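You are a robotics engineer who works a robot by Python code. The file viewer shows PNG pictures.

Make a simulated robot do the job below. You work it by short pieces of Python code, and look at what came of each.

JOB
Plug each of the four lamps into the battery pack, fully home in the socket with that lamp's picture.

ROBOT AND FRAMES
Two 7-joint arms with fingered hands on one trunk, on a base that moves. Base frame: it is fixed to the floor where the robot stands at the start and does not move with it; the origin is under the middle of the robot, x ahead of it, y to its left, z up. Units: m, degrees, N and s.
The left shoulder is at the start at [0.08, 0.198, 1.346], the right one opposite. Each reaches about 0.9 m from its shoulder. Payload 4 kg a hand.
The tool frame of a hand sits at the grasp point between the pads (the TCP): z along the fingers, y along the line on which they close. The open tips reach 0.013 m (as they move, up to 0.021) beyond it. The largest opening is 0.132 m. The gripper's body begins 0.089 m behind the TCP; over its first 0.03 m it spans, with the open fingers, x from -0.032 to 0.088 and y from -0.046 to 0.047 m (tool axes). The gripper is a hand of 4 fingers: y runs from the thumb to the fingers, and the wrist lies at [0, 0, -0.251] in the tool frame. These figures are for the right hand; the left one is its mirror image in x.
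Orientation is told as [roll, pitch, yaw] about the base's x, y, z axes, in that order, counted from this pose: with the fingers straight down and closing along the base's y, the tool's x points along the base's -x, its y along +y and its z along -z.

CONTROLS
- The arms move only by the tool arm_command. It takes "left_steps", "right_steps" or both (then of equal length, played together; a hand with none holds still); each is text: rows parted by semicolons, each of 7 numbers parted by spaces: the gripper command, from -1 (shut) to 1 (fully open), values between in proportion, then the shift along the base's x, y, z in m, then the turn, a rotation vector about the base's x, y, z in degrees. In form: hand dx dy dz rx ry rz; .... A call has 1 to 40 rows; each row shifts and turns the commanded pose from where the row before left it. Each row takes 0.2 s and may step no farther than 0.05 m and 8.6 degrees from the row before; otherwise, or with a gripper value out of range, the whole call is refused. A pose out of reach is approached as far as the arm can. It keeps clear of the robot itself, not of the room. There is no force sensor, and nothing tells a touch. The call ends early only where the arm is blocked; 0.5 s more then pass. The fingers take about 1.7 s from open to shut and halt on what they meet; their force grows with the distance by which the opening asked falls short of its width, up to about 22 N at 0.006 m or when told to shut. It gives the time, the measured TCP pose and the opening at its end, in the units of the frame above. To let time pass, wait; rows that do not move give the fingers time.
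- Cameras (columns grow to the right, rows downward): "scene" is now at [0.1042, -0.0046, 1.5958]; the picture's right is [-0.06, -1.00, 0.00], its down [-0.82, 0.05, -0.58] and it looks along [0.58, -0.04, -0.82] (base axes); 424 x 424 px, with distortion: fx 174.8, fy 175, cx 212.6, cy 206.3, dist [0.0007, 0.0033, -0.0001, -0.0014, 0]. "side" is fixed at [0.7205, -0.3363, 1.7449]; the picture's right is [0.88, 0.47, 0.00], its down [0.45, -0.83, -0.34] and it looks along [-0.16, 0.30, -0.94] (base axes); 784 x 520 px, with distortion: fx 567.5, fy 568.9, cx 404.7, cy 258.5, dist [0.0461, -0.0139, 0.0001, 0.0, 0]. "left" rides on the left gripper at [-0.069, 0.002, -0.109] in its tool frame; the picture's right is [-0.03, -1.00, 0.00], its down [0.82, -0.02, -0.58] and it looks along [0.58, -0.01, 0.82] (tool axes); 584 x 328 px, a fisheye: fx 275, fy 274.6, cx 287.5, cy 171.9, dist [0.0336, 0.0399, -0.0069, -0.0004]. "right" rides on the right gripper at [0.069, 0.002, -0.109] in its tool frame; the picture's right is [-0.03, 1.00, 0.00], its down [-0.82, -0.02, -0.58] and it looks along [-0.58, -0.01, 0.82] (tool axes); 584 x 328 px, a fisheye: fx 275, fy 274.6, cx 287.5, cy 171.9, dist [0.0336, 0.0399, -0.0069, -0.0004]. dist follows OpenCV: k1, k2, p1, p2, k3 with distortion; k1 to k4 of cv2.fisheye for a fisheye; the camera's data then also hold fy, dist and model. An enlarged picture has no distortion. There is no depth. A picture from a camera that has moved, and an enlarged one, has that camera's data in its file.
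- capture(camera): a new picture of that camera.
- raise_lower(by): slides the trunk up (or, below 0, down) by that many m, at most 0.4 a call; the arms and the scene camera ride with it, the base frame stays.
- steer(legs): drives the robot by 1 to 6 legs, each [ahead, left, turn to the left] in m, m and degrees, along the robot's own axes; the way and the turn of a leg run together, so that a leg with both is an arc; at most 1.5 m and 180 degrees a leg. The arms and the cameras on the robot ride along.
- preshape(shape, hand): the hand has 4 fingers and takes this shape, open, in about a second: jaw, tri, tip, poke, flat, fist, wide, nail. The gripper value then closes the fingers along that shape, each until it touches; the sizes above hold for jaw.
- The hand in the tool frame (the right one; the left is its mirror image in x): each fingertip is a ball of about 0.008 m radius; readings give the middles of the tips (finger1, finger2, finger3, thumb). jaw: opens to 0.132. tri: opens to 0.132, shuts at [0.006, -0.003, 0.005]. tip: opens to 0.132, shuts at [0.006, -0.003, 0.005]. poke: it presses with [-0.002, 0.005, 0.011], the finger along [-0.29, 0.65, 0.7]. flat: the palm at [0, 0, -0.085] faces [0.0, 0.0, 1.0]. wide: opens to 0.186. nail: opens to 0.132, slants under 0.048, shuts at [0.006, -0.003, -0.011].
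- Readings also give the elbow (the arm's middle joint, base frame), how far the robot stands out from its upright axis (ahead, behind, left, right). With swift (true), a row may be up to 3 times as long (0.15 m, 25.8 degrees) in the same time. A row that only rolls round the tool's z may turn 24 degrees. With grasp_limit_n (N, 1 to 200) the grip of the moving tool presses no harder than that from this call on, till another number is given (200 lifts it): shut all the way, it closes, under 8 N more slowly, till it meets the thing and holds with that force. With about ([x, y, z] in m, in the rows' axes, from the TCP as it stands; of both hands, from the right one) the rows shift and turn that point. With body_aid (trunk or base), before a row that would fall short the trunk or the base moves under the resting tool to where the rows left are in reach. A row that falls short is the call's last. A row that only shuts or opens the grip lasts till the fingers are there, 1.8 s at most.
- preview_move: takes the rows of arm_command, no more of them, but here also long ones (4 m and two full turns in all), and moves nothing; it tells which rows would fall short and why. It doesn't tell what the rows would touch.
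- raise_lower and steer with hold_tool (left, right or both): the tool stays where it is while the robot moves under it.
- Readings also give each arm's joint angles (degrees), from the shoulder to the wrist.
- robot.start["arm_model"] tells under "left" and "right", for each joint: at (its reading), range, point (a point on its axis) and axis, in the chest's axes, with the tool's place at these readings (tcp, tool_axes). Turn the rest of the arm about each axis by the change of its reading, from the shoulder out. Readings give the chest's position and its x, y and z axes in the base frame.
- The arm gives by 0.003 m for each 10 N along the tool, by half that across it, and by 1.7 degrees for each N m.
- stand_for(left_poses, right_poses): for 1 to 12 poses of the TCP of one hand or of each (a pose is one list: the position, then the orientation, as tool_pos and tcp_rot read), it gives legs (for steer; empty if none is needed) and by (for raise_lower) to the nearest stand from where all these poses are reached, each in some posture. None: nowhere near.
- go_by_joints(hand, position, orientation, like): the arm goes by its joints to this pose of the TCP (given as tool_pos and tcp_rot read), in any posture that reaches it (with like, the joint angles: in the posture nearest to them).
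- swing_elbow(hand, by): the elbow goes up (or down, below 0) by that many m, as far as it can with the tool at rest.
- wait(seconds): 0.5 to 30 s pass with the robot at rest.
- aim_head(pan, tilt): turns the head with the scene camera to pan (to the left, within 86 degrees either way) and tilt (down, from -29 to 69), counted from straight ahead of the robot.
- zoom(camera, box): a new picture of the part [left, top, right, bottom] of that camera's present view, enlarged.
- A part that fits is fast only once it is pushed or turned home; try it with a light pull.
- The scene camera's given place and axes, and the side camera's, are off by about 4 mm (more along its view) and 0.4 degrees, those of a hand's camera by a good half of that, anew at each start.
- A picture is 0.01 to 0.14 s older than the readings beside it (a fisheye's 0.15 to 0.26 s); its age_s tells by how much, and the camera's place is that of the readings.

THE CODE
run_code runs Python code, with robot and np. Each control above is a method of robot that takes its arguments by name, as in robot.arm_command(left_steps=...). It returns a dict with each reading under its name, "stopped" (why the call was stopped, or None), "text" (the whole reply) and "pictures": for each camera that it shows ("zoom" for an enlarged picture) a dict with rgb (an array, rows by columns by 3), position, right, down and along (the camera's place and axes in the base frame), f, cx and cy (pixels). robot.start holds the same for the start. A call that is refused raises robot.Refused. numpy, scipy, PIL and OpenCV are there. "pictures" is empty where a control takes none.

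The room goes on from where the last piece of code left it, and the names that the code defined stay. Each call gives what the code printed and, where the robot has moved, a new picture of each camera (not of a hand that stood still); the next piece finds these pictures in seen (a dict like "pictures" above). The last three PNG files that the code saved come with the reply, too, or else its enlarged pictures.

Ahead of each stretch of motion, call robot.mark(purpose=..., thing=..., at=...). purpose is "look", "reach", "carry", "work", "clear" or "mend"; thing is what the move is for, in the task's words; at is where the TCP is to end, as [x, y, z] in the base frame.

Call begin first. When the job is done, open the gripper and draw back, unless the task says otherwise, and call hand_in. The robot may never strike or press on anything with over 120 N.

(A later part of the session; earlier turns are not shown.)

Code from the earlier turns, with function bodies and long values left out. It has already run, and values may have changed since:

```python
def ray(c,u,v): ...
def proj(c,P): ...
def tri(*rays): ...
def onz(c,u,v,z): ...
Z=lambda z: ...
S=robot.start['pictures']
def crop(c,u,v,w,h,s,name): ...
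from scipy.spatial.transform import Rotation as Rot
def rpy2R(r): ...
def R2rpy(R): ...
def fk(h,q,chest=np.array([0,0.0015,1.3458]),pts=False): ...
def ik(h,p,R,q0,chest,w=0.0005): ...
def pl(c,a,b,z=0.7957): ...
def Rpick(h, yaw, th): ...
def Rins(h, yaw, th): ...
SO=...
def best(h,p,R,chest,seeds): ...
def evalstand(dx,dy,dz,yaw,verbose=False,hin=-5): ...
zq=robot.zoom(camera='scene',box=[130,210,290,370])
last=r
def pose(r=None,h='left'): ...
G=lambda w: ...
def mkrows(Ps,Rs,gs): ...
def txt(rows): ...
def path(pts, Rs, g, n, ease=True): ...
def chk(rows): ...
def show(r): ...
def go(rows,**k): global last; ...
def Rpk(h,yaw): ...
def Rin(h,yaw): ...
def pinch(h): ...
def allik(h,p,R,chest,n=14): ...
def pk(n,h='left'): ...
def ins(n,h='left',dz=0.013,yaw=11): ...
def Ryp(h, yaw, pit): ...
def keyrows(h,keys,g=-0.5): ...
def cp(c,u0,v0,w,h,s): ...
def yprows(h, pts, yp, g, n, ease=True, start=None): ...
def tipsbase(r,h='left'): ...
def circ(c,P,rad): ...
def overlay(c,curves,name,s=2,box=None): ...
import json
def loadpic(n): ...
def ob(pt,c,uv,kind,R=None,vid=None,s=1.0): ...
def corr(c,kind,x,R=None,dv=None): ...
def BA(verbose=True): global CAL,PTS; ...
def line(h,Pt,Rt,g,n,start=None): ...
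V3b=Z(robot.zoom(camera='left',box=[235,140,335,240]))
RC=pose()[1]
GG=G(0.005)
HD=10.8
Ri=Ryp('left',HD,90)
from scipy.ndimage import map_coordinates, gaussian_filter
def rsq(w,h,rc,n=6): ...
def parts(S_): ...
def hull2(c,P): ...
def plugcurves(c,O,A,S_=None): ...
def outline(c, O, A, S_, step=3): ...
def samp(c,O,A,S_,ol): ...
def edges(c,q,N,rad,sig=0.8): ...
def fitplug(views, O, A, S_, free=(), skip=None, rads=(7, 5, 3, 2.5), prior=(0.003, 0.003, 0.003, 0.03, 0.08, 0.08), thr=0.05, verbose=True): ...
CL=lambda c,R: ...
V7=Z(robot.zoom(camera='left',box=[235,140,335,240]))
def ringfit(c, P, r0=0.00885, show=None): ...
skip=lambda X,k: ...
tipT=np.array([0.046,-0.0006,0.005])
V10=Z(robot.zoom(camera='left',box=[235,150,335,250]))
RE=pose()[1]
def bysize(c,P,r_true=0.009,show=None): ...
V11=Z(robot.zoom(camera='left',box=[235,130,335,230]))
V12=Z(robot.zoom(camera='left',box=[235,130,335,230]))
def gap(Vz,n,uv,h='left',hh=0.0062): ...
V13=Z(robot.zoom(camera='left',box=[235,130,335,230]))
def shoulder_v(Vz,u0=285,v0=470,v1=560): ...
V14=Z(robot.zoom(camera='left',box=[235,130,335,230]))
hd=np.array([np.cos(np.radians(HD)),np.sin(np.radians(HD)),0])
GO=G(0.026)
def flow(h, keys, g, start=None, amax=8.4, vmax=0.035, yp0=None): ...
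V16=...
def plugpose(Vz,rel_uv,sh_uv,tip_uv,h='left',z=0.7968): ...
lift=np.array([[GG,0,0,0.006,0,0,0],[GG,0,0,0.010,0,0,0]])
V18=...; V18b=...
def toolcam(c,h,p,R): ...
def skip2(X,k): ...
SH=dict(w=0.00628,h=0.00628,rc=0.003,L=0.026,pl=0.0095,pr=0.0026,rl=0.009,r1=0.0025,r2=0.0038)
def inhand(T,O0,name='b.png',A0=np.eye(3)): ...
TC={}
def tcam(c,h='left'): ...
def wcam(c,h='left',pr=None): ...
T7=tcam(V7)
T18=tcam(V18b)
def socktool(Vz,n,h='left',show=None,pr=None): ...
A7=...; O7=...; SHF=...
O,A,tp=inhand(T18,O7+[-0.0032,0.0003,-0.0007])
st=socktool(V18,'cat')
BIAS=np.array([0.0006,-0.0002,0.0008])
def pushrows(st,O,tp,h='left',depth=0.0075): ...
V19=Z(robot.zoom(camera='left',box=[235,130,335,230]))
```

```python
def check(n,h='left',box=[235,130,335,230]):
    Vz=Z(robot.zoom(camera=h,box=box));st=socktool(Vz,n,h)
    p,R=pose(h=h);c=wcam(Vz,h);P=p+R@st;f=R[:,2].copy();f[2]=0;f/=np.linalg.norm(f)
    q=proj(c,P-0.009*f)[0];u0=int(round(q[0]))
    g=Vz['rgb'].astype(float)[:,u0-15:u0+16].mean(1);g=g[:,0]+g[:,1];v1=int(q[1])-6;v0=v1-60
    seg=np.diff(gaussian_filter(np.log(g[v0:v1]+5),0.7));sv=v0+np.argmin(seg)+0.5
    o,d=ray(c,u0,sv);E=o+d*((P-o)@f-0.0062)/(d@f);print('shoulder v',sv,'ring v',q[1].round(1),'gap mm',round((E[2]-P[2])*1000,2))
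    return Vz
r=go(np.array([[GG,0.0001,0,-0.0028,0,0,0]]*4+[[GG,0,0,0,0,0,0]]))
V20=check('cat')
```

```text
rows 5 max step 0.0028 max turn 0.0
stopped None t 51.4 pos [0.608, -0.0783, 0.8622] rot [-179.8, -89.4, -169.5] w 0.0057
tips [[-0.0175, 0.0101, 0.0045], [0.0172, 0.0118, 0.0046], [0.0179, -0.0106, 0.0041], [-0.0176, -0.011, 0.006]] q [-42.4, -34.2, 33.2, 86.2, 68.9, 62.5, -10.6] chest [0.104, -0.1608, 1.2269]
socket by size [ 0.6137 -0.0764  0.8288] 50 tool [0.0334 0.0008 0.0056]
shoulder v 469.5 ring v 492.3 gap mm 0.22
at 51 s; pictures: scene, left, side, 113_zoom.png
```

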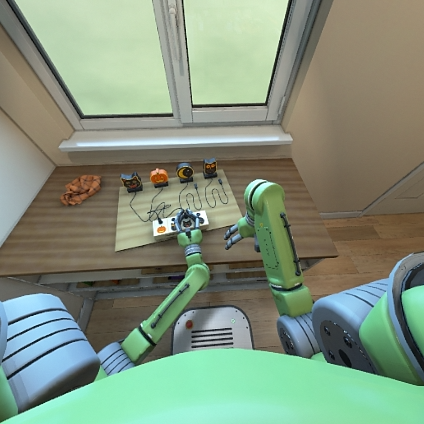

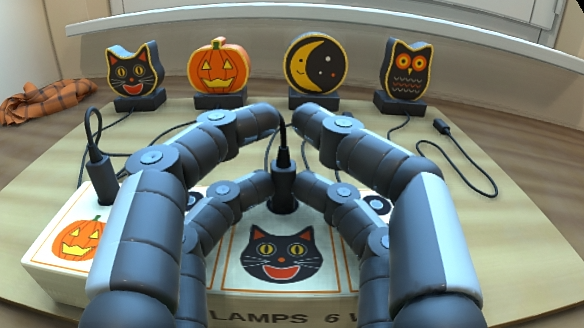

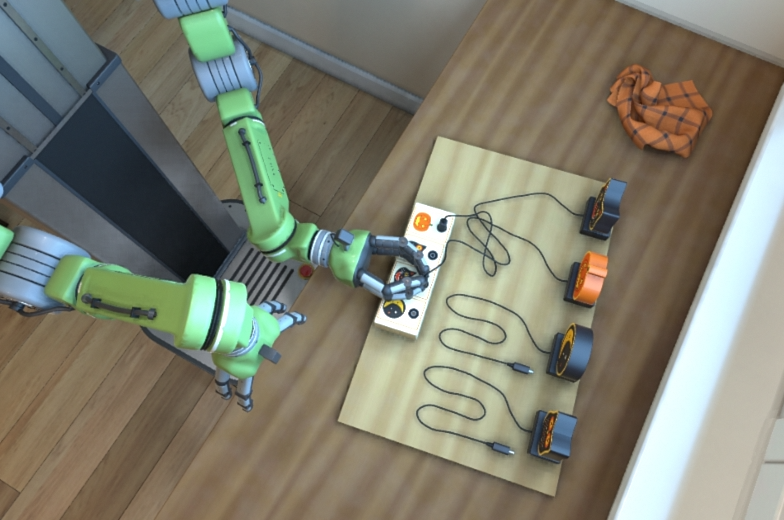

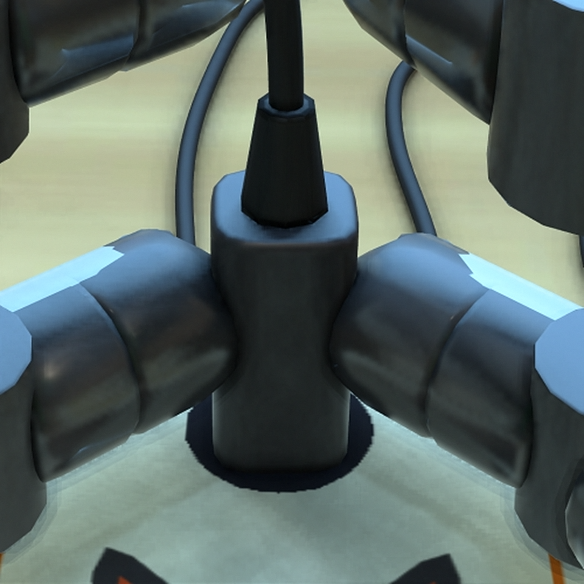

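```python
r=go(np.array([[GG,-0.0003,0,0.005,0,0,0],[GG,0,0,0.0044,0,0,0],[GG,0,0,0,0,0,0]]))
V21=check('cat')
```

```text
rows 3 max step 0.005 max turn 0.0
stopped None t 52.1 pos [0.609, -0.078, 0.8614] rot [69.5, -89.8, -58.8] w 0.0056
tips [[-0.0175, 0.0101, 0.0045], [0.0184, 0.0114, 0.0045], [0.0179, -0.0106, 0.0041], [-0.0176, -0.011, 0.006]] q [-42.4, -35.0, 34.0, 86.9, 70.2, 62.4, -12.0] chest [0.1054, -0.1601, 1.2255]
socket by size [ 0.6143 -0.0763  0.8275] 53 tool [0.0339 0.0006 0.0056]
shoulder v 475.5 ring v 497.3 gap mm 0.07
at 52 s; pictures: scene, left, side, 116_zoom.png
```

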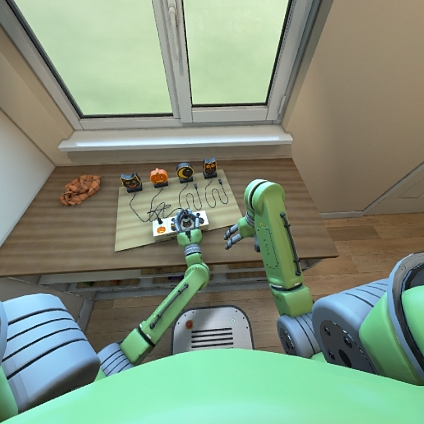

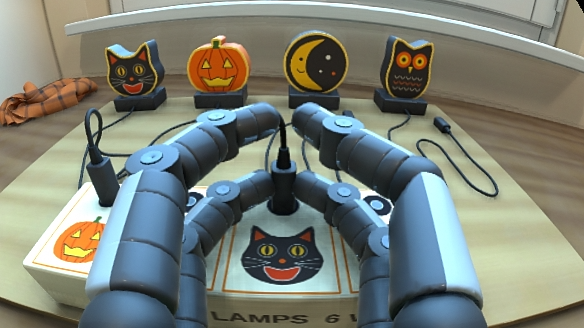

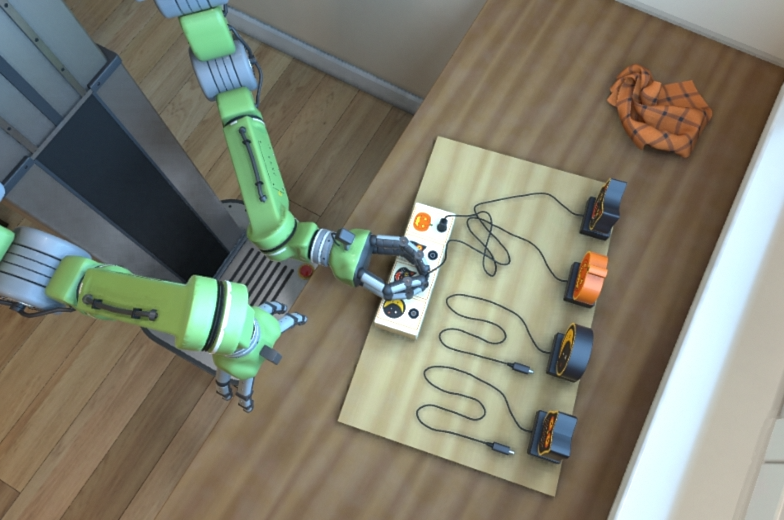

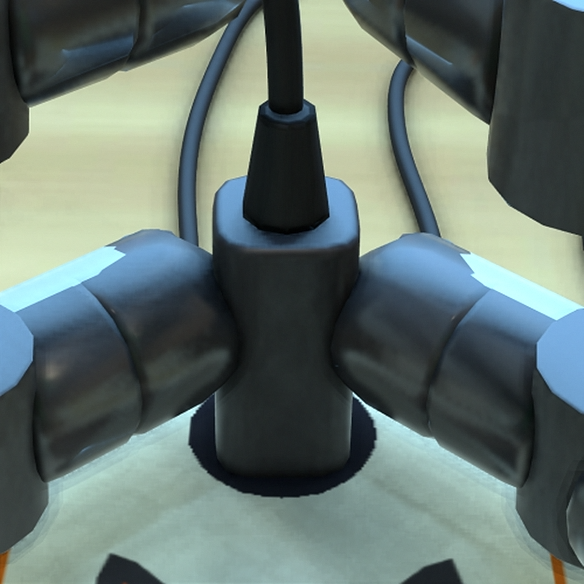

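```python
PG={'moon':np.array([0.8012,-0.1215,0.803]),'owl':np.array([0.825,-0.251,0.803])}
def emu(st,keys):
    x,y,th=st;b=last['robot x, y, heading'];Q=Rot.from_euler('z',b[2]-th,degrees=True).as_matrix()
    return [(Q@(np.array(k[0])-[x,y,0])+[b[0],b[1],0],k[1]+b[2]-th,k[2]) for k in keys]
def seq(n):
    P=PG[n];I=SO[n]-Ri@tipT
    return [([0.58,I[1],0.93],HD,75),([0.66,(I[1]+P[1])/2,0.935],40,35),([P[0]-0.06,P[1]+0.01,0.905],110,0),(P+[0,0,0.03],190.8,0),(P,190.8,0),(P+[0,0,0.045],185,0),
            ([P[0]-0.05,P[1]+0.02,0.905],120,0),([0.69,(I[1]*2+P[1])/3,0.92],40,35),(I+[0.02,0,0.03],HD,80),(I+[0,0,0.01],HD,90),(I+[0,0,-0.018],HD,90),(I+[-0.035,-0.007,0.005],HD,90)]
for st_ in [(0.125,-0.19,-20),(0.12,-0.20,-15),(0.14,-0.22,-10),(0.106,-0.18,-25),(0.16,-0.24,0)]:
    keys=[([0.58,-0.08,0.88],HD,90)]+emu(st_,seq('moon')+seq('owl'))
    out=[]
    for ks in (keys[:13],keys[:1]+keys[13:]):
        out.append(robot.preview_move(left_steps=txt(keyrows('left',ks)))['text'].split('\n')[0])
    Rb=Rot.from_euler('z',st_[2],degrees=True).as_matrix();c=np.array([st_[0],st_[1],0]);ch=np.array([0,0,1.227])
    q1,e1=ik('left',Rb.T@(PG['owl']+[0,0,0.03]-c),Rb.T@Rpk('left',10.8),[0,47,7,49,132,131,56],ch)
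    q2,e2=ik('left',Rb.T@(SO['owl']-Ri@tipT-c),Rb.T@Ri,[-19,-38,15,110,78,35,-5],ch)
    print(st_,out,q1.round(),round(e1,3),q2.round(),round(e2,3))
```

```text
(0.125, -0.19, -20) ['every row is in reach', 'every row is in reach'] [ -1.  53.   3.  45. 136. 126.  78.] 0.0 [ -5. -48.  10. 118.  66.  42.   5.] 0.0
(0.12, -0.2, -15) ['every row is in reach', 'every row is in reach'] [ -6.  62.  -3.  35. 141. 117.  83.] 0.0 [ -6. -45.  11. 117.  68.  38.   4.] 0.0
(0.14, -0.22, -10) ['every row is in reach', 'every row is in reach'] [-10.  58.  -0.  40. 139. 121.  80.] 0.0 [ -7. -46.  10. 118.  66.  34.   9.] 0.0
(0.106, -0.18, -25) ['every row is in reach', "left hand would fall short: row 10, 11, 12 (row 10: the arm would meet the robot's body; short by 0.01 m and 5.0 degrees; another posture of the arm reaches the last pose; with body_aid the robot looks for a place from which the rows are in reach)"] [  4.  55.   1.  43. 137. 124.  79.] 0.0 [  3. -47.  10. 118.  66.  39.   7.] 0.0
(0.16, -0.24, 0) ['every row is in reach', 'every row is in reach'] [-20.  64.  -4.  33. 142. 114.  83.] 0.0 [-14. -44.  10. 117.  67.  30.   9.] 0.0
at 52 s; pictures: scene, side
```

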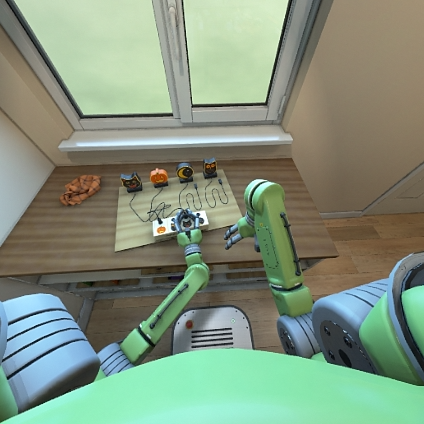

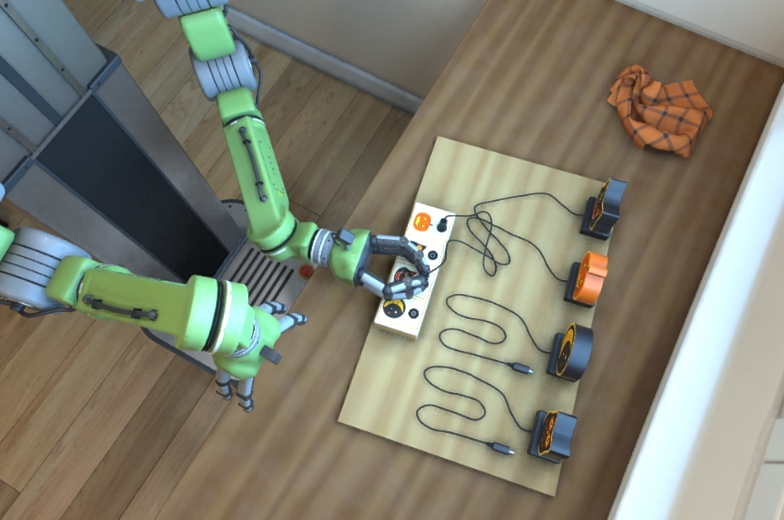

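```python
print('furniture foot',onz(Z(zq),212,188,0.0),onz(Z(zq),212,170,0.1))
def release(thing):
    p,R=pose()
    robot.mark(purpose='clear',thing=thing,at=[float(x) for x in p-0.035*hd+[0,0,0.02]])
    return go(np.array([[GO,0,0,-0.001,0,0,0],[GO,0,0,0,0,0,0],[GO,*(-0.012*hd+[0,0,0.003]),0,0,0],[GO,*(-0.023*hd+[0,0,0.018]),0,0,0]]))
r=release('plug of the cat lamp')
V22=Z(robot.zoom(camera='left',box=[235,115,335,215]))
robot.mark(purpose='reach',thing='plug of the moon lamp',at=[float(x) for x in PG['moon']])
b=last['robot x, y, heading']
last=robot.steer(legs=[[0.135-b[0],-0.21-b[1],-14-b[2]]],hold_tool='left');show(last);print(last['robot x, y, heading'],last['right_tool_pos'])
```

```text
furniture foot [ 0.4493 -0.0058  0.    ] [ 0.4802 -0.0086  0.1   ]
rows 4 max step 0.0292 max turn 0.0
stopped None t 53.5 pos [0.5766, -0.0834, 0.8827] rot [57.0, -89.8, -46.3] w 0.0252
tips [[-0.0177, 0.0211, 0.0052], [0.0183, 0.02, 0.0044], [0.0185, -0.0196, 0.0047], [-0.0183, -0.0211, 0.0052]] q [-49.4, -40.2, 36.3, 92.2, 69.5, 70.8, -17.8] chest [0.1058, -0.16, 1.2277]
stopped None t 56.2 pos [0.5758, -0.0835, 0.8833] rot [32.1, -89.8, -21.2] w 0.0258
tips [[-0.0177, 0.0211, 0.0052], [0.0176, 0.0202, 0.0043], [0.018, -0.021, 0.0056], [-0.0183, -0.0211, 0.0052]] q [-36.6, -57.2, 33.0, 105.2, 65.1, 72.7, -10.1] chest [0.1285, -0.2123, 1.2268]
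[0.1273, -0.2148, -14.0] [0.4416, -0.4404, 0.8852]
at 56 s; pictures: scene, right, left, side, 130_zoom.png
```

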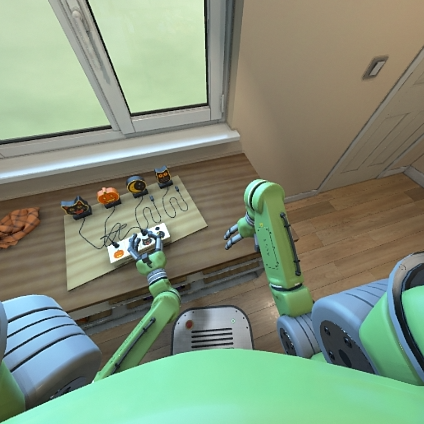

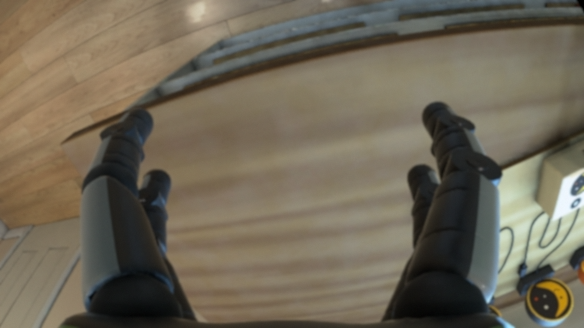

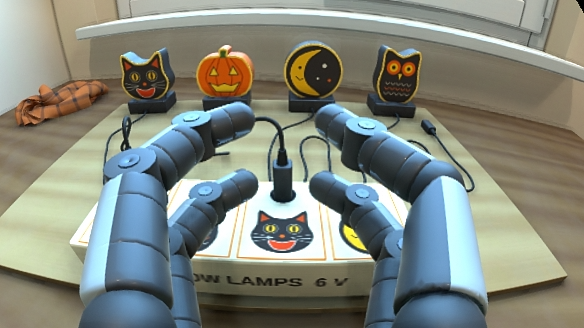

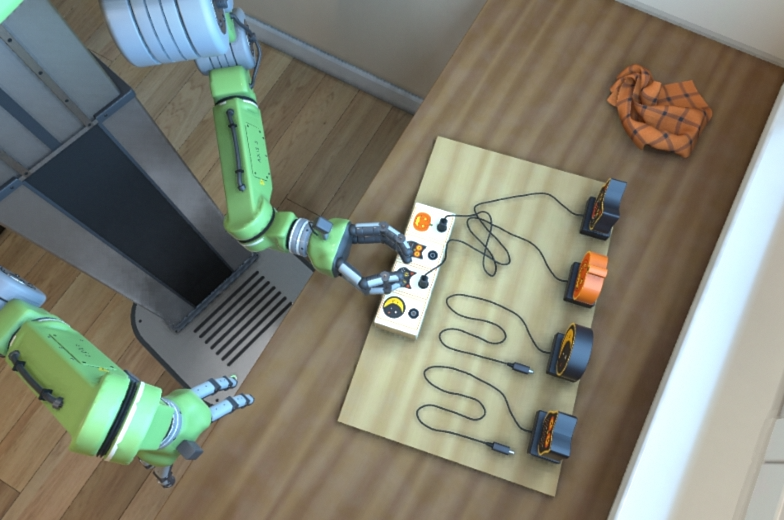

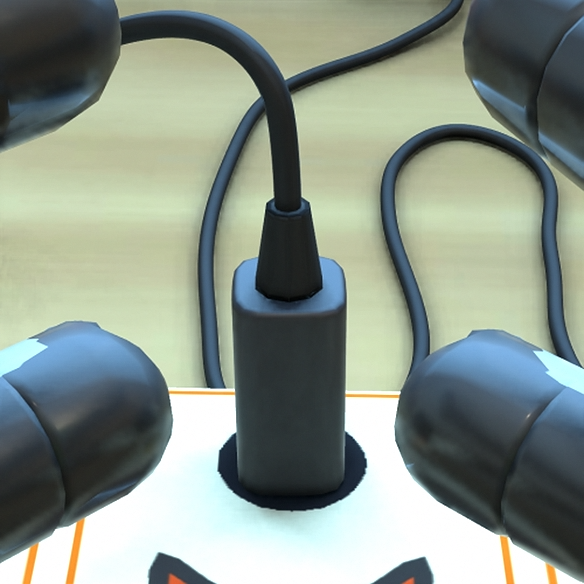

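```python
P=PG['moon']
rows=flow('left',[(None,HD,90),([0.58,-0.09,0.922],HD+3,75),([0.66,-0.105,0.935],40,35),([0.75,-0.118,0.905],110,0),(P+[0,0,0.028],190.8,0)],GO)
chk(rows);pv=robot.preview_move(left_steps=txt(rows));print(pv['text'])
tp_=np.array(json.loads(pv['text'].split('(base frame): ')[1].split('\n')[0])).mean(0)
if pv['text'].startswith('every') and np.linalg.norm(tp_[:2]-P[:2])<0.005:
    r=go(rows)
    V23=Z(robot.zoom(camera='left',box=[235,105,335,205]))
```

```text
rows 29 max step 0.0205 max turn 8.06
every row is in reach
left fingertips at the last pose, as now bent (base frame): [[0.788, -0.145, 0.825], [0.823, -0.139, 0.825], [0.815, -0.097, 0.825], [0.78, -0.104, 0.825]]
rows 29 max step 0.0205 max turn 8.06
stopped None t 62.3 pos [0.8018, -0.1222, 0.8301] rot [0.1, -0.3, -169.1] w 0.0258
tips [[-0.0177, 0.0211, 0.0052], [0.0176, 0.0202, 0.0043], [0.018, -0.021, 0.0056], [-0.0183, -0.0211, 0.0052]] q [5.6, 42.6, 1.0, 67.2, 123.2, 144.1, 52.3] chest [0.1298, -0.211, 1.2283]
at 62 s; pictures: scene, left, side, 135_zoom.png
```

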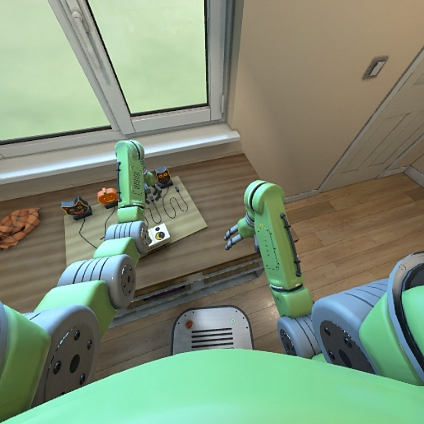

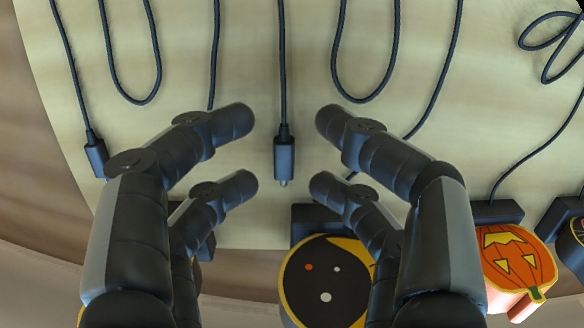

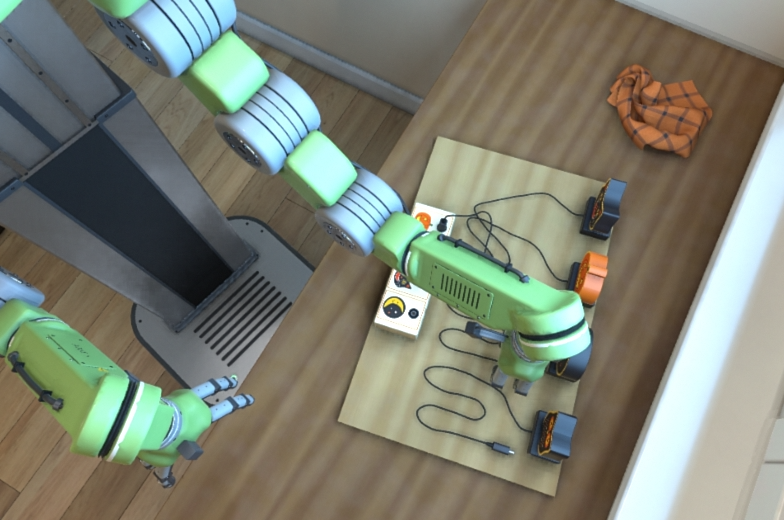

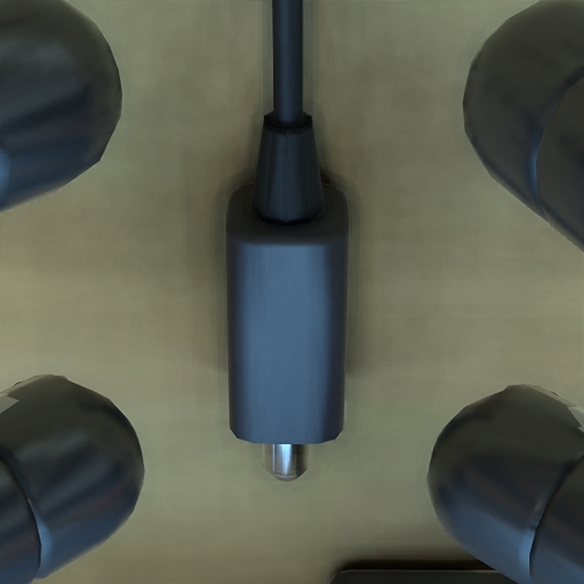

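```python
def matplug(Vz,rel_uv,sh_uv,tip_uv,pr=None):
    p,R=pr or pose();c=wcam(Vz,'left',(p,R))
    def at(z): return onz(c,*rel_uv,z),onz(c,*sh_uv,z+0.0062),onz(c,*tip_uv,z+0.0005)
    a,s,t=at(0.7965);L=np.linalg.norm(t-a);zs=c['position'][2]-(c['position'][2]-0.7965)*0.0453/L
    yaw=np.degrees(np.arctan2(*(s-a)[1::-1]));print('shoulder',s,'len',L.round(5),'z by size',zs.round(4),'yaw',round(yaw,2),'tool',(s-p)@R);return s,yaw,zs
matplug(V16,(294,150),(284,470),(282,505),pr=(np.array([0.7526,0.1355,0.8325]),rpy2R([0,0,-169.4])))
matplug(V3b,(290,76),(280,423),(280,454),pr=(np.array([0.7758,0.0077,0.8049]),RC))
s,yaw,zs=matplug(V23,(288,120),(286,443),(286,481))
```

```text
shoulder [0.7916 0.1422 0.8027] len 0.04605 z by size 0.7988 yaw 10.2 tool [0.0395 0.0006 0.0298]
shoulder [0.8129 0.0141 0.8027] len 0.04523 z by size 0.7963 yaw 10.54 tool [0.0377 0.0006 0.0023]
shoulder [ 0.835  -0.1163  0.8027] len 0.04478 z by size 0.7948 yaw 11.84 tool [0.0338 0.0005 0.0272]
at 62 s; pictures: none, as the robot has not moved
```

```python
yaw=11.5;u=np.array([np.cos(np.radians(yaw)),np.sin(np.radians(yaw)),0]);Rg=Rpk('left',yaw)
Pm=s-Rg@[0.0368,0.0003,0];Pm[2]=0.8026;print(Pm)
r=go(np.vstack([line('left',Pm,Rg,GO,4),[[GO,0,0,0,0,0,0],[GG,0,0,0,0,0,0]]]))
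V24=Z(robot.zoom(camera='left',box=[235,140,335,240]))
```

```text
[ 0.7988 -0.1234  0.8026]
rows 6 max step 0.0102 max turn 0.25
stopped None t 64.6 pos [0.7983, -0.1233, 0.8025] rot [-0.2, 0.2, -168.5] w 0.009
tips [[-0.0192, 0.0037, 0.0012], [0.0177, 0.0117, 0.0051], [0.018, -0.01, 0.0049], [-0.0177, -0.0064, 0.0017]] q [5.2, 41.4, -1.3, 67.5, 128.0, 137.0, 58.4] chest [0.1298, -0.211, 1.2283]
at 65 s; pictures: scene, left, side, 138_zoom.png
```

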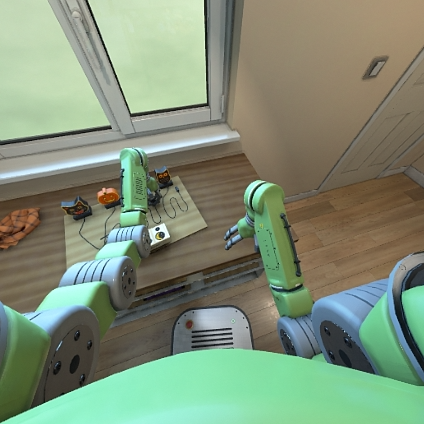

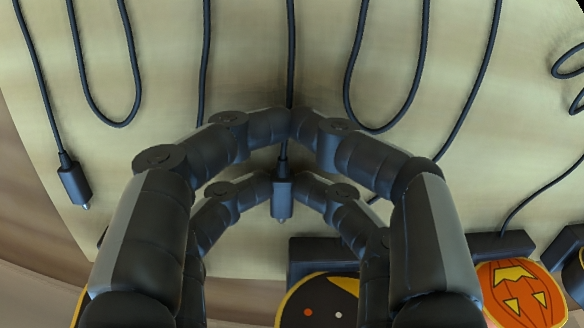

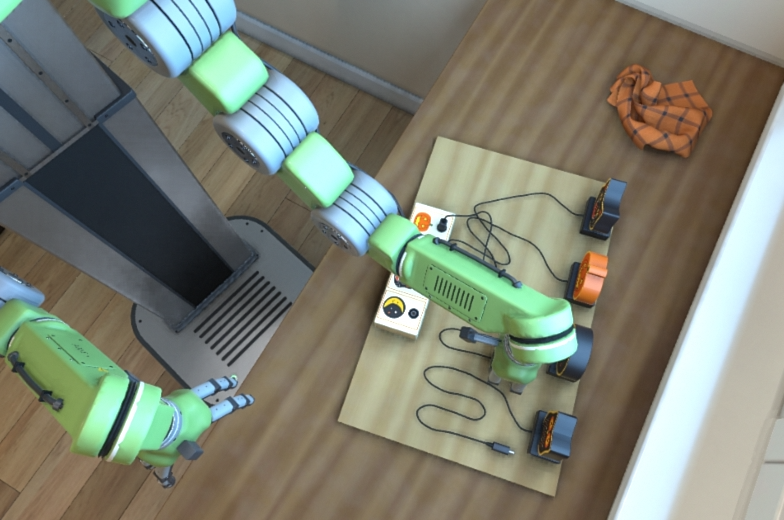

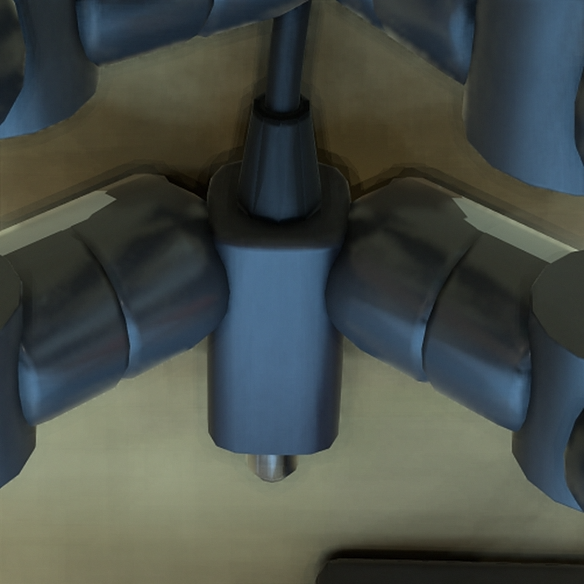

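```python
tipT=np.array([0.0475,0.0003,0.0055])
Ph=SO['moon']+[0,0,0.010]-Ri@tipT
p,R=pose();p1=p+[0,0,0.016]
rows=flow('left',[(None,yaw+180,0),(p1+[-0.003,0,0.028],yaw+174,0),([0.765,-0.126,0.895],135,0),([0.72,-0.13,0.92],70,12),([0.672,-0.132,0.925],25,48),([0.632,-0.131,0.908],HD+1,80),(Ph,HD,90)],GG,start=(p1,R))
rows=np.vstack([lift,rows]);chk(rows)
robot.mark(purpose='carry',thing='plug of the moon lamp',at=[float(x) for x in Ph])
pv=robot.preview_move(left_steps=txt(rows));print(pv['text'])
if pv['text'].startswith('every'):
    r=go(rows)
    V25=Z(robot.zoom(camera='left',box=[235,152,335,252]))
    V25b=Z(robot.zoom(camera='left',box=[235,140,335,240]))
```

```text
rows 31 max step 0.0198 max turn 8.16
every row is in reach
left fingertips at the last pose, as now bent (base frame): [[0.62, -0.127, 0.903], [0.622, -0.117, 0.867], [0.626, -0.139, 0.867], [0.623, -0.136, 0.903]]
rows 31 max step 0.0198 max turn 8.16
stopped None t 71.3 pos [0.6186, -0.1307, 0.8859] rot [18.2, -89.8, -7.5] w 0.0046
tips [[-0.0174, 0.0105, 0.005], [0.018, 0.0115, 0.0048], [0.0181, -0.0119, 0.0059], [-0.018, -0.0103, 0.0055]] q [-35.2, -49.6, 39.9, 95.7, 68.3, 70.4, -14.9] chest [0.1283, -0.212, 1.2256]
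at 71 s; pictures: scene, left, side, 142_zoom.png, 143_zoom.png
```

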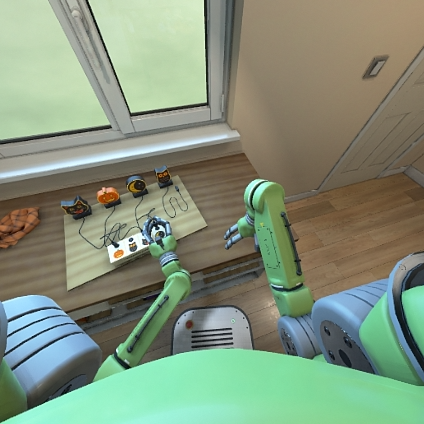

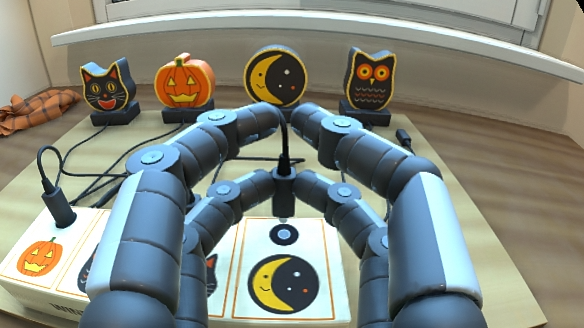

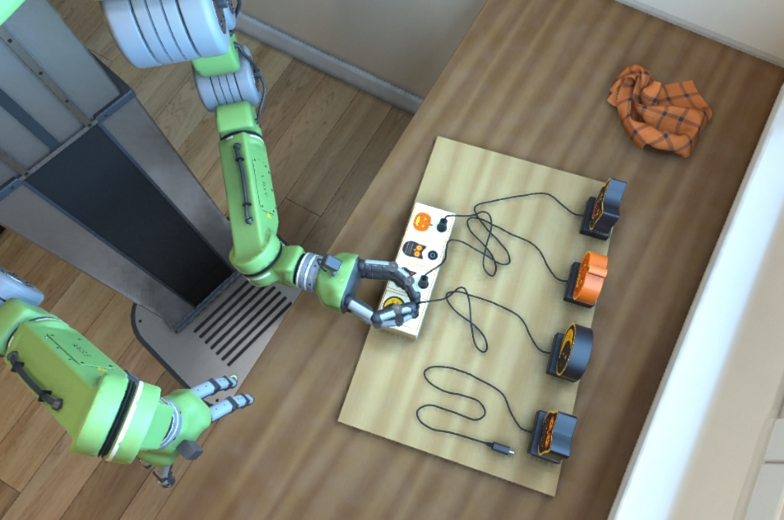

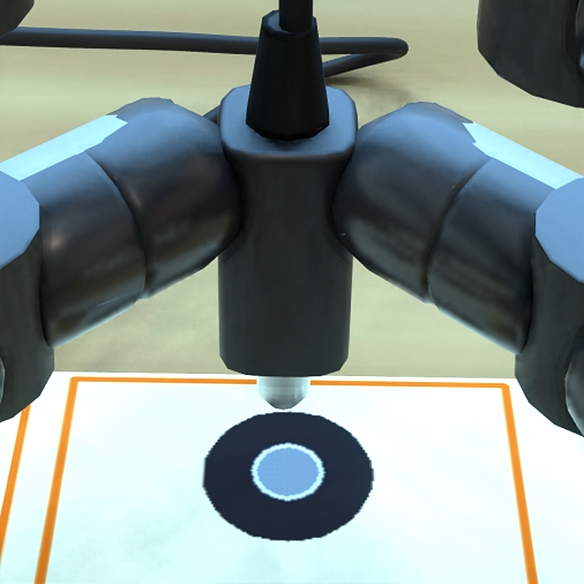

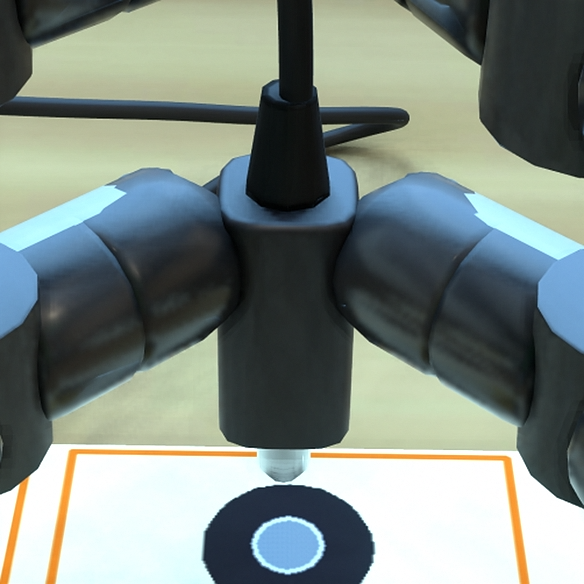

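```python
O,A,tp=inhand(tcam(V25b),O7+[0.0004,0.0001,0])
st=socktool(V25,'moon',show='a.png')
```

```text
n 263 med res px 0.2591694871574451
shoulder [0.0377 0.0003 0.005 ] tip [0.0474 0.0002 0.0048] rot [-0.0997  1.3266 -0.4119] pinch z 0.0055
socket by size [ 0.6238 -0.1301  0.8274] 87 tool [ 0.0585 -0.0005  0.0054]
at 71 s; pictures: b.png, a.png
```

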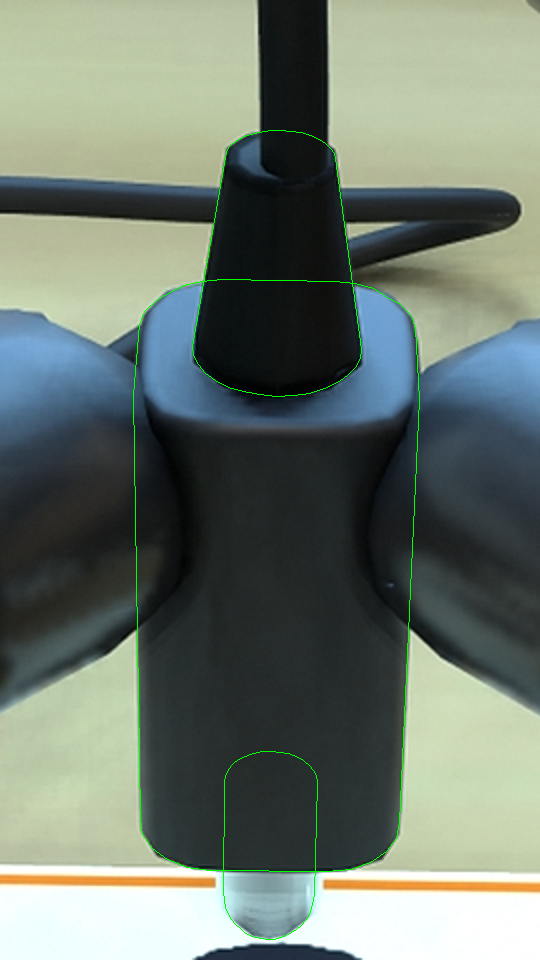

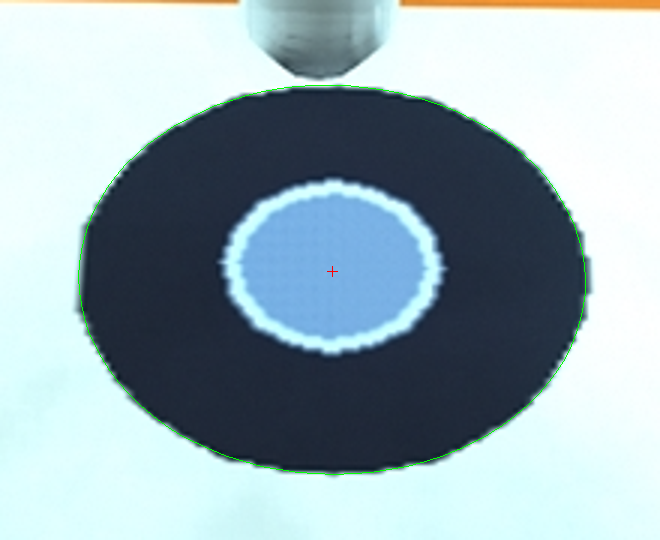

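```python
robot.mark(purpose='work',thing='moon plug into the moon socket',at=[0.6185,-0.131,0.865])
r=go(pushrows(st,O,tp))
V26=check('moon')
```

```text
lateral mm [-0.0728 -0.4787  0.    ] to touch mm 10.511696231597957
rows 5 max step 0.0043 max turn 0.0
stopped None t 72.6 pos [0.6182, -0.1312, 0.871] rot [-147.2, -89.9, 158.0] w 0.0046
tips [[-0.0174, 0.0105, 0.005], [0.018, 0.0115, 0.0048], [0.0187, -0.0112, 0.0052], [-0.018, -0.0103, 0.0055]] q [-35.3, -47.8, 38.1, 93.2, 66.6, 70.8, -12.0] chest [0.1267, -0.2119, 1.2252]
socket by size [ 0.6235 -0.1294  0.8272] 69 tool [0.0438 0.0008 0.0055]
shoulder v 520.5 ring v 572.7 gap mm 4.13
at 73 s; pictures: scene, left, side, 146_zoom.png
```

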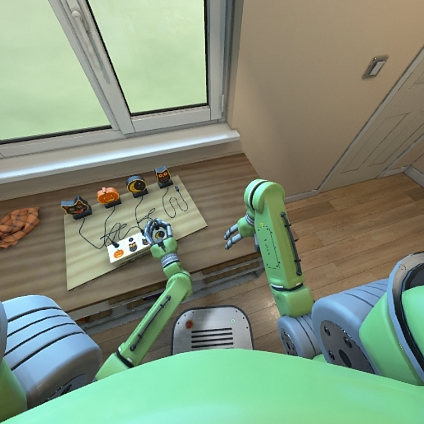

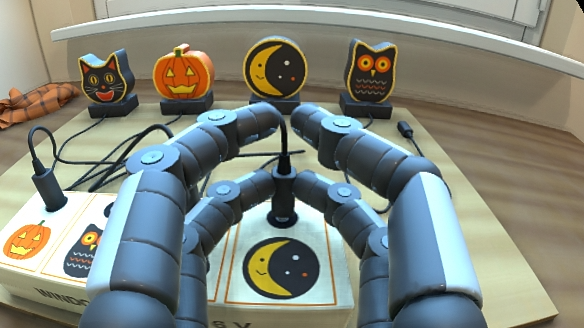

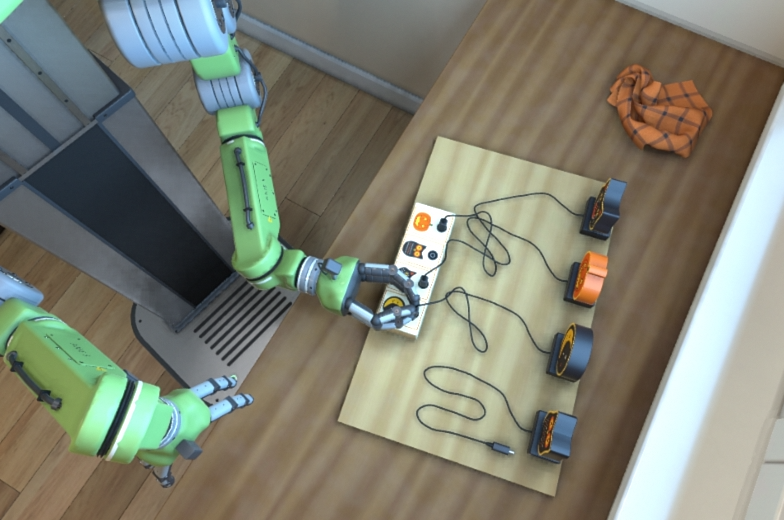

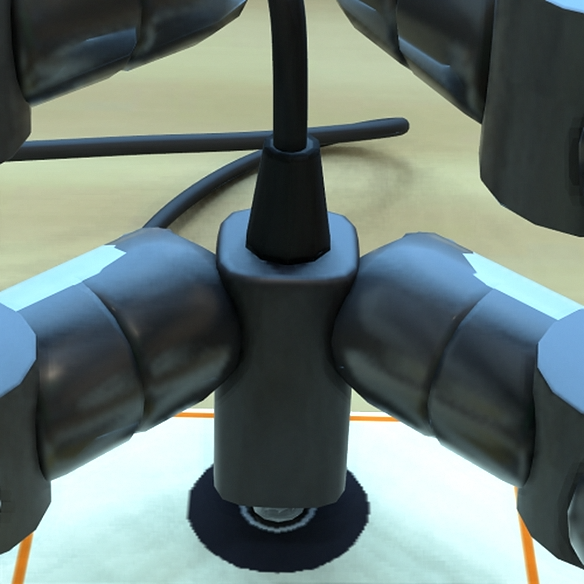

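```python
r=go(np.array([[GG,0.0001,0.0002,-0.0027,0,0,0]]*4+[[GG,0,0,0,0,0,0]]))
V27=check('moon')
```

```text
rows 5 max step 0.0027 max turn 0.0
stopped None t 74.0 pos [0.6175, -0.1309, 0.8636] rot [-151.2, -89.8, 161.9] w 0.0047
tips [[-0.0174, 0.0105, 0.005], [0.0177, 0.0116, 0.0036], [0.0187, -0.0112, 0.0052], [-0.018, -0.0103, 0.0055]] q [-35.2, -46.9, 37.1, 91.9, 65.7, 70.9, -10.3] chest [0.1269, -0.2126, 1.2239]
socket by size [ 0.6233 -0.1292  0.8288] 57 tool [0.0348 0.0007 0.0059]
shoulder v 480.5 ring v 501.9 gap mm 0.03
at 74 s; pictures: scene, left, side, 149_zoom.png
```

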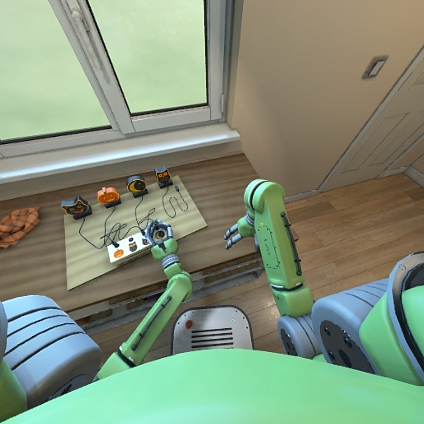

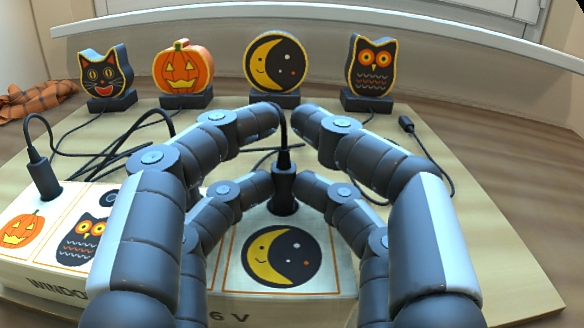

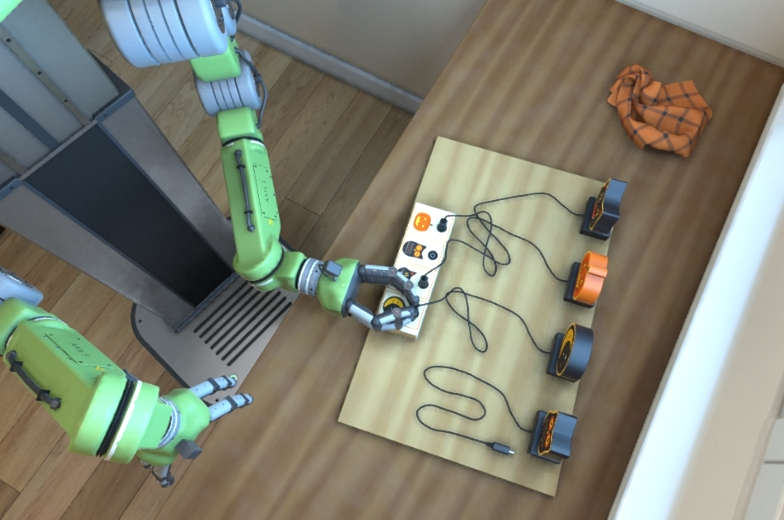

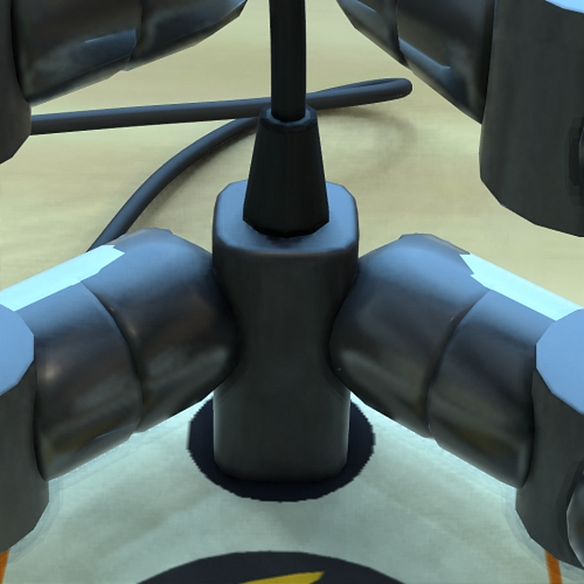

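```python
r=go(np.array([[GG,-0.0002,0,0.004,0,0,0],[GG,0,0,0.0033,0,0,0],[GG,0,0,0,0,0,0]]))
V28=check('moon')
```

```text
rows 3 max step 0.004 max turn 0.0
stopped None t 74.9 pos [0.6173, -0.1311, 0.8646] rot [17.0, -89.7, -6.4] w 0.0045
tips [[-0.0174, 0.0105, 0.005], [0.0179, 0.0103, 0.0051], [0.0185, -0.0132, 0.0049], [-0.018, -0.0103, 0.0055]] q [-35.2, -47.6, 37.7, 92.7, 66.6, 70.6, -11.4] chest [0.128, -0.2126, 1.2255]
socket by size [ 0.6228 -0.1297  0.8284] 69 tool [0.0361 0.0003 0.0059]
shoulder v 490.5 ring v 512.8 gap mm 0.12
at 75 s; pictures: scene, left, side, 152_zoom.png
```

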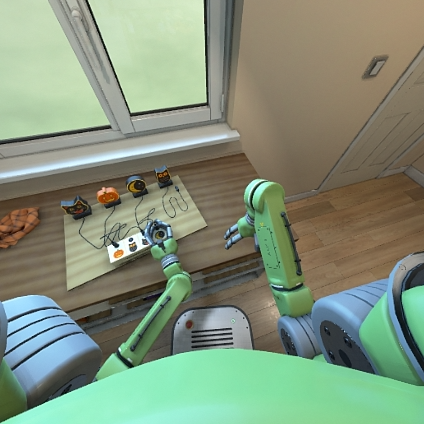

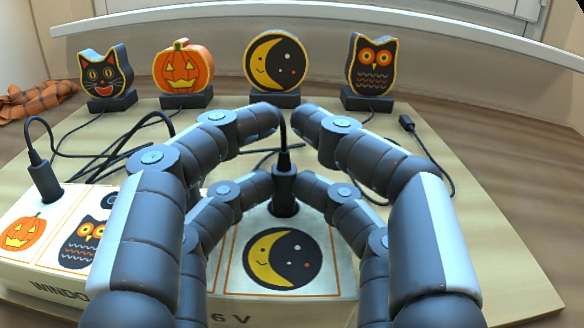

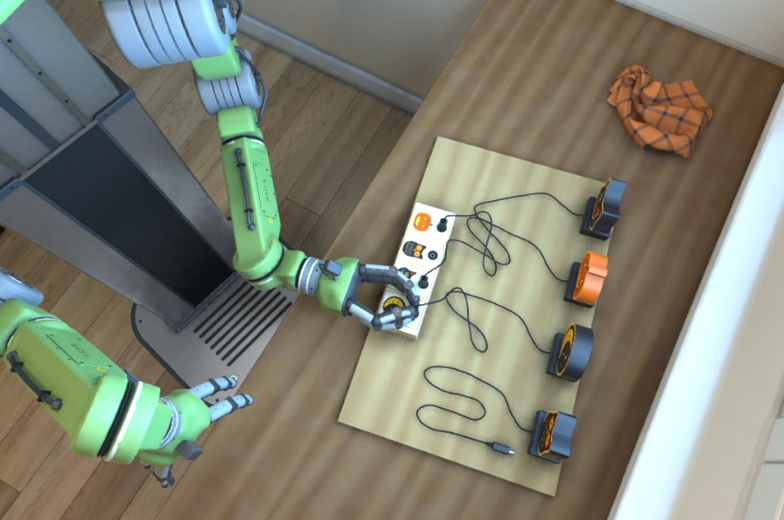

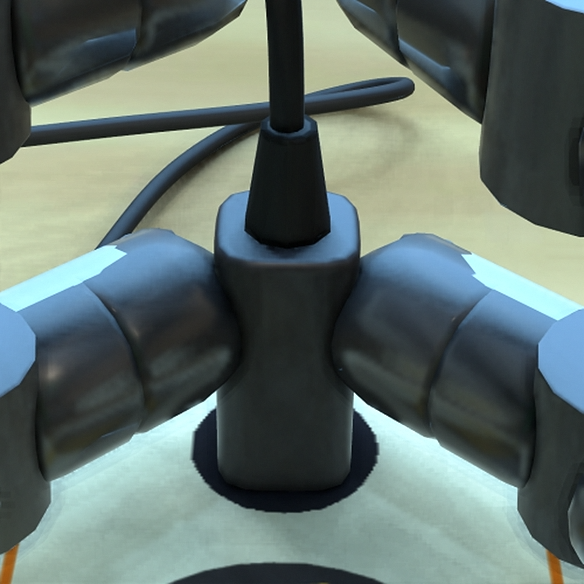

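```python
r=release('plug of the moon lamp')
V29=Z(robot.zoom(camera='left',box=[235,115,335,215]))
P=np.array([0.823,-0.2526,0.803])
robot.mark(purpose='reach',thing='plug of the owl lamp',at=[float(x) for x in P])
rows=flow('left',[(None,HD,90),([0.588,-0.148,0.922],HD+3,75),([0.675,-0.195,0.935],40,35),([0.77,-0.24,0.905],110,0),(P+[0,0,0.028],190.8,0)],GO)
chk(rows);pv=robot.preview_move(left_steps=txt(rows));print(pv['text'])
if pv['text'].startswith('every'):
    r=go(rows)
    V30=Z(robot.zoom(camera='left',box=[235,105,335,205]))
```

```text
rows 4 max step 0.0292 max turn 0.0
stopped None t 76.5 pos [0.5854, -0.1343, 0.8845] rot [13.0, -89.7, -2.3] w 0.0256
tips [[-0.0182, 0.0212, 0.0052], [0.0185, 0.0208, 0.0047], [0.0187, -0.02, 0.0049], [-0.0179, -0.0207, 0.0049]] q [-45.3, -52.2, 39.4, 97.2, 64.3, 83.0, -18.1] chest [0.1282, -0.2121, 1.2256]
rows 29 max step 0.0207 max turn 8.1
every row is in reach
left fingertips at the last pose, as now bent (base frame): [[0.809, -0.278, 0.825], [0.844, -0.271, 0.825], [0.837, -0.231, 0.825], [0.801, -0.237, 0.825]]
rows 29 max step 0.0207 max turn 8.1
stopped None t 83.4 pos [0.8224, -0.2544, 0.8305] rot [0.0, -0.2, -169.2] w 0.0257
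tips [[-0.0182, 0.0212, 0.0052], [0.0185, 0.0208, 0.0047], [0.018, -0.0208, 0.0044], [-0.0179, -0.0207, 0.0049]] q [-6.7, 60.0, -7.9, 46.8, 137.7, 122.7, 78.9] chest [0.1307, -0.2139, 1.2299]
at 83 s; pictures: scene, left, side, 155_zoom.png, 158_zoom.png
```

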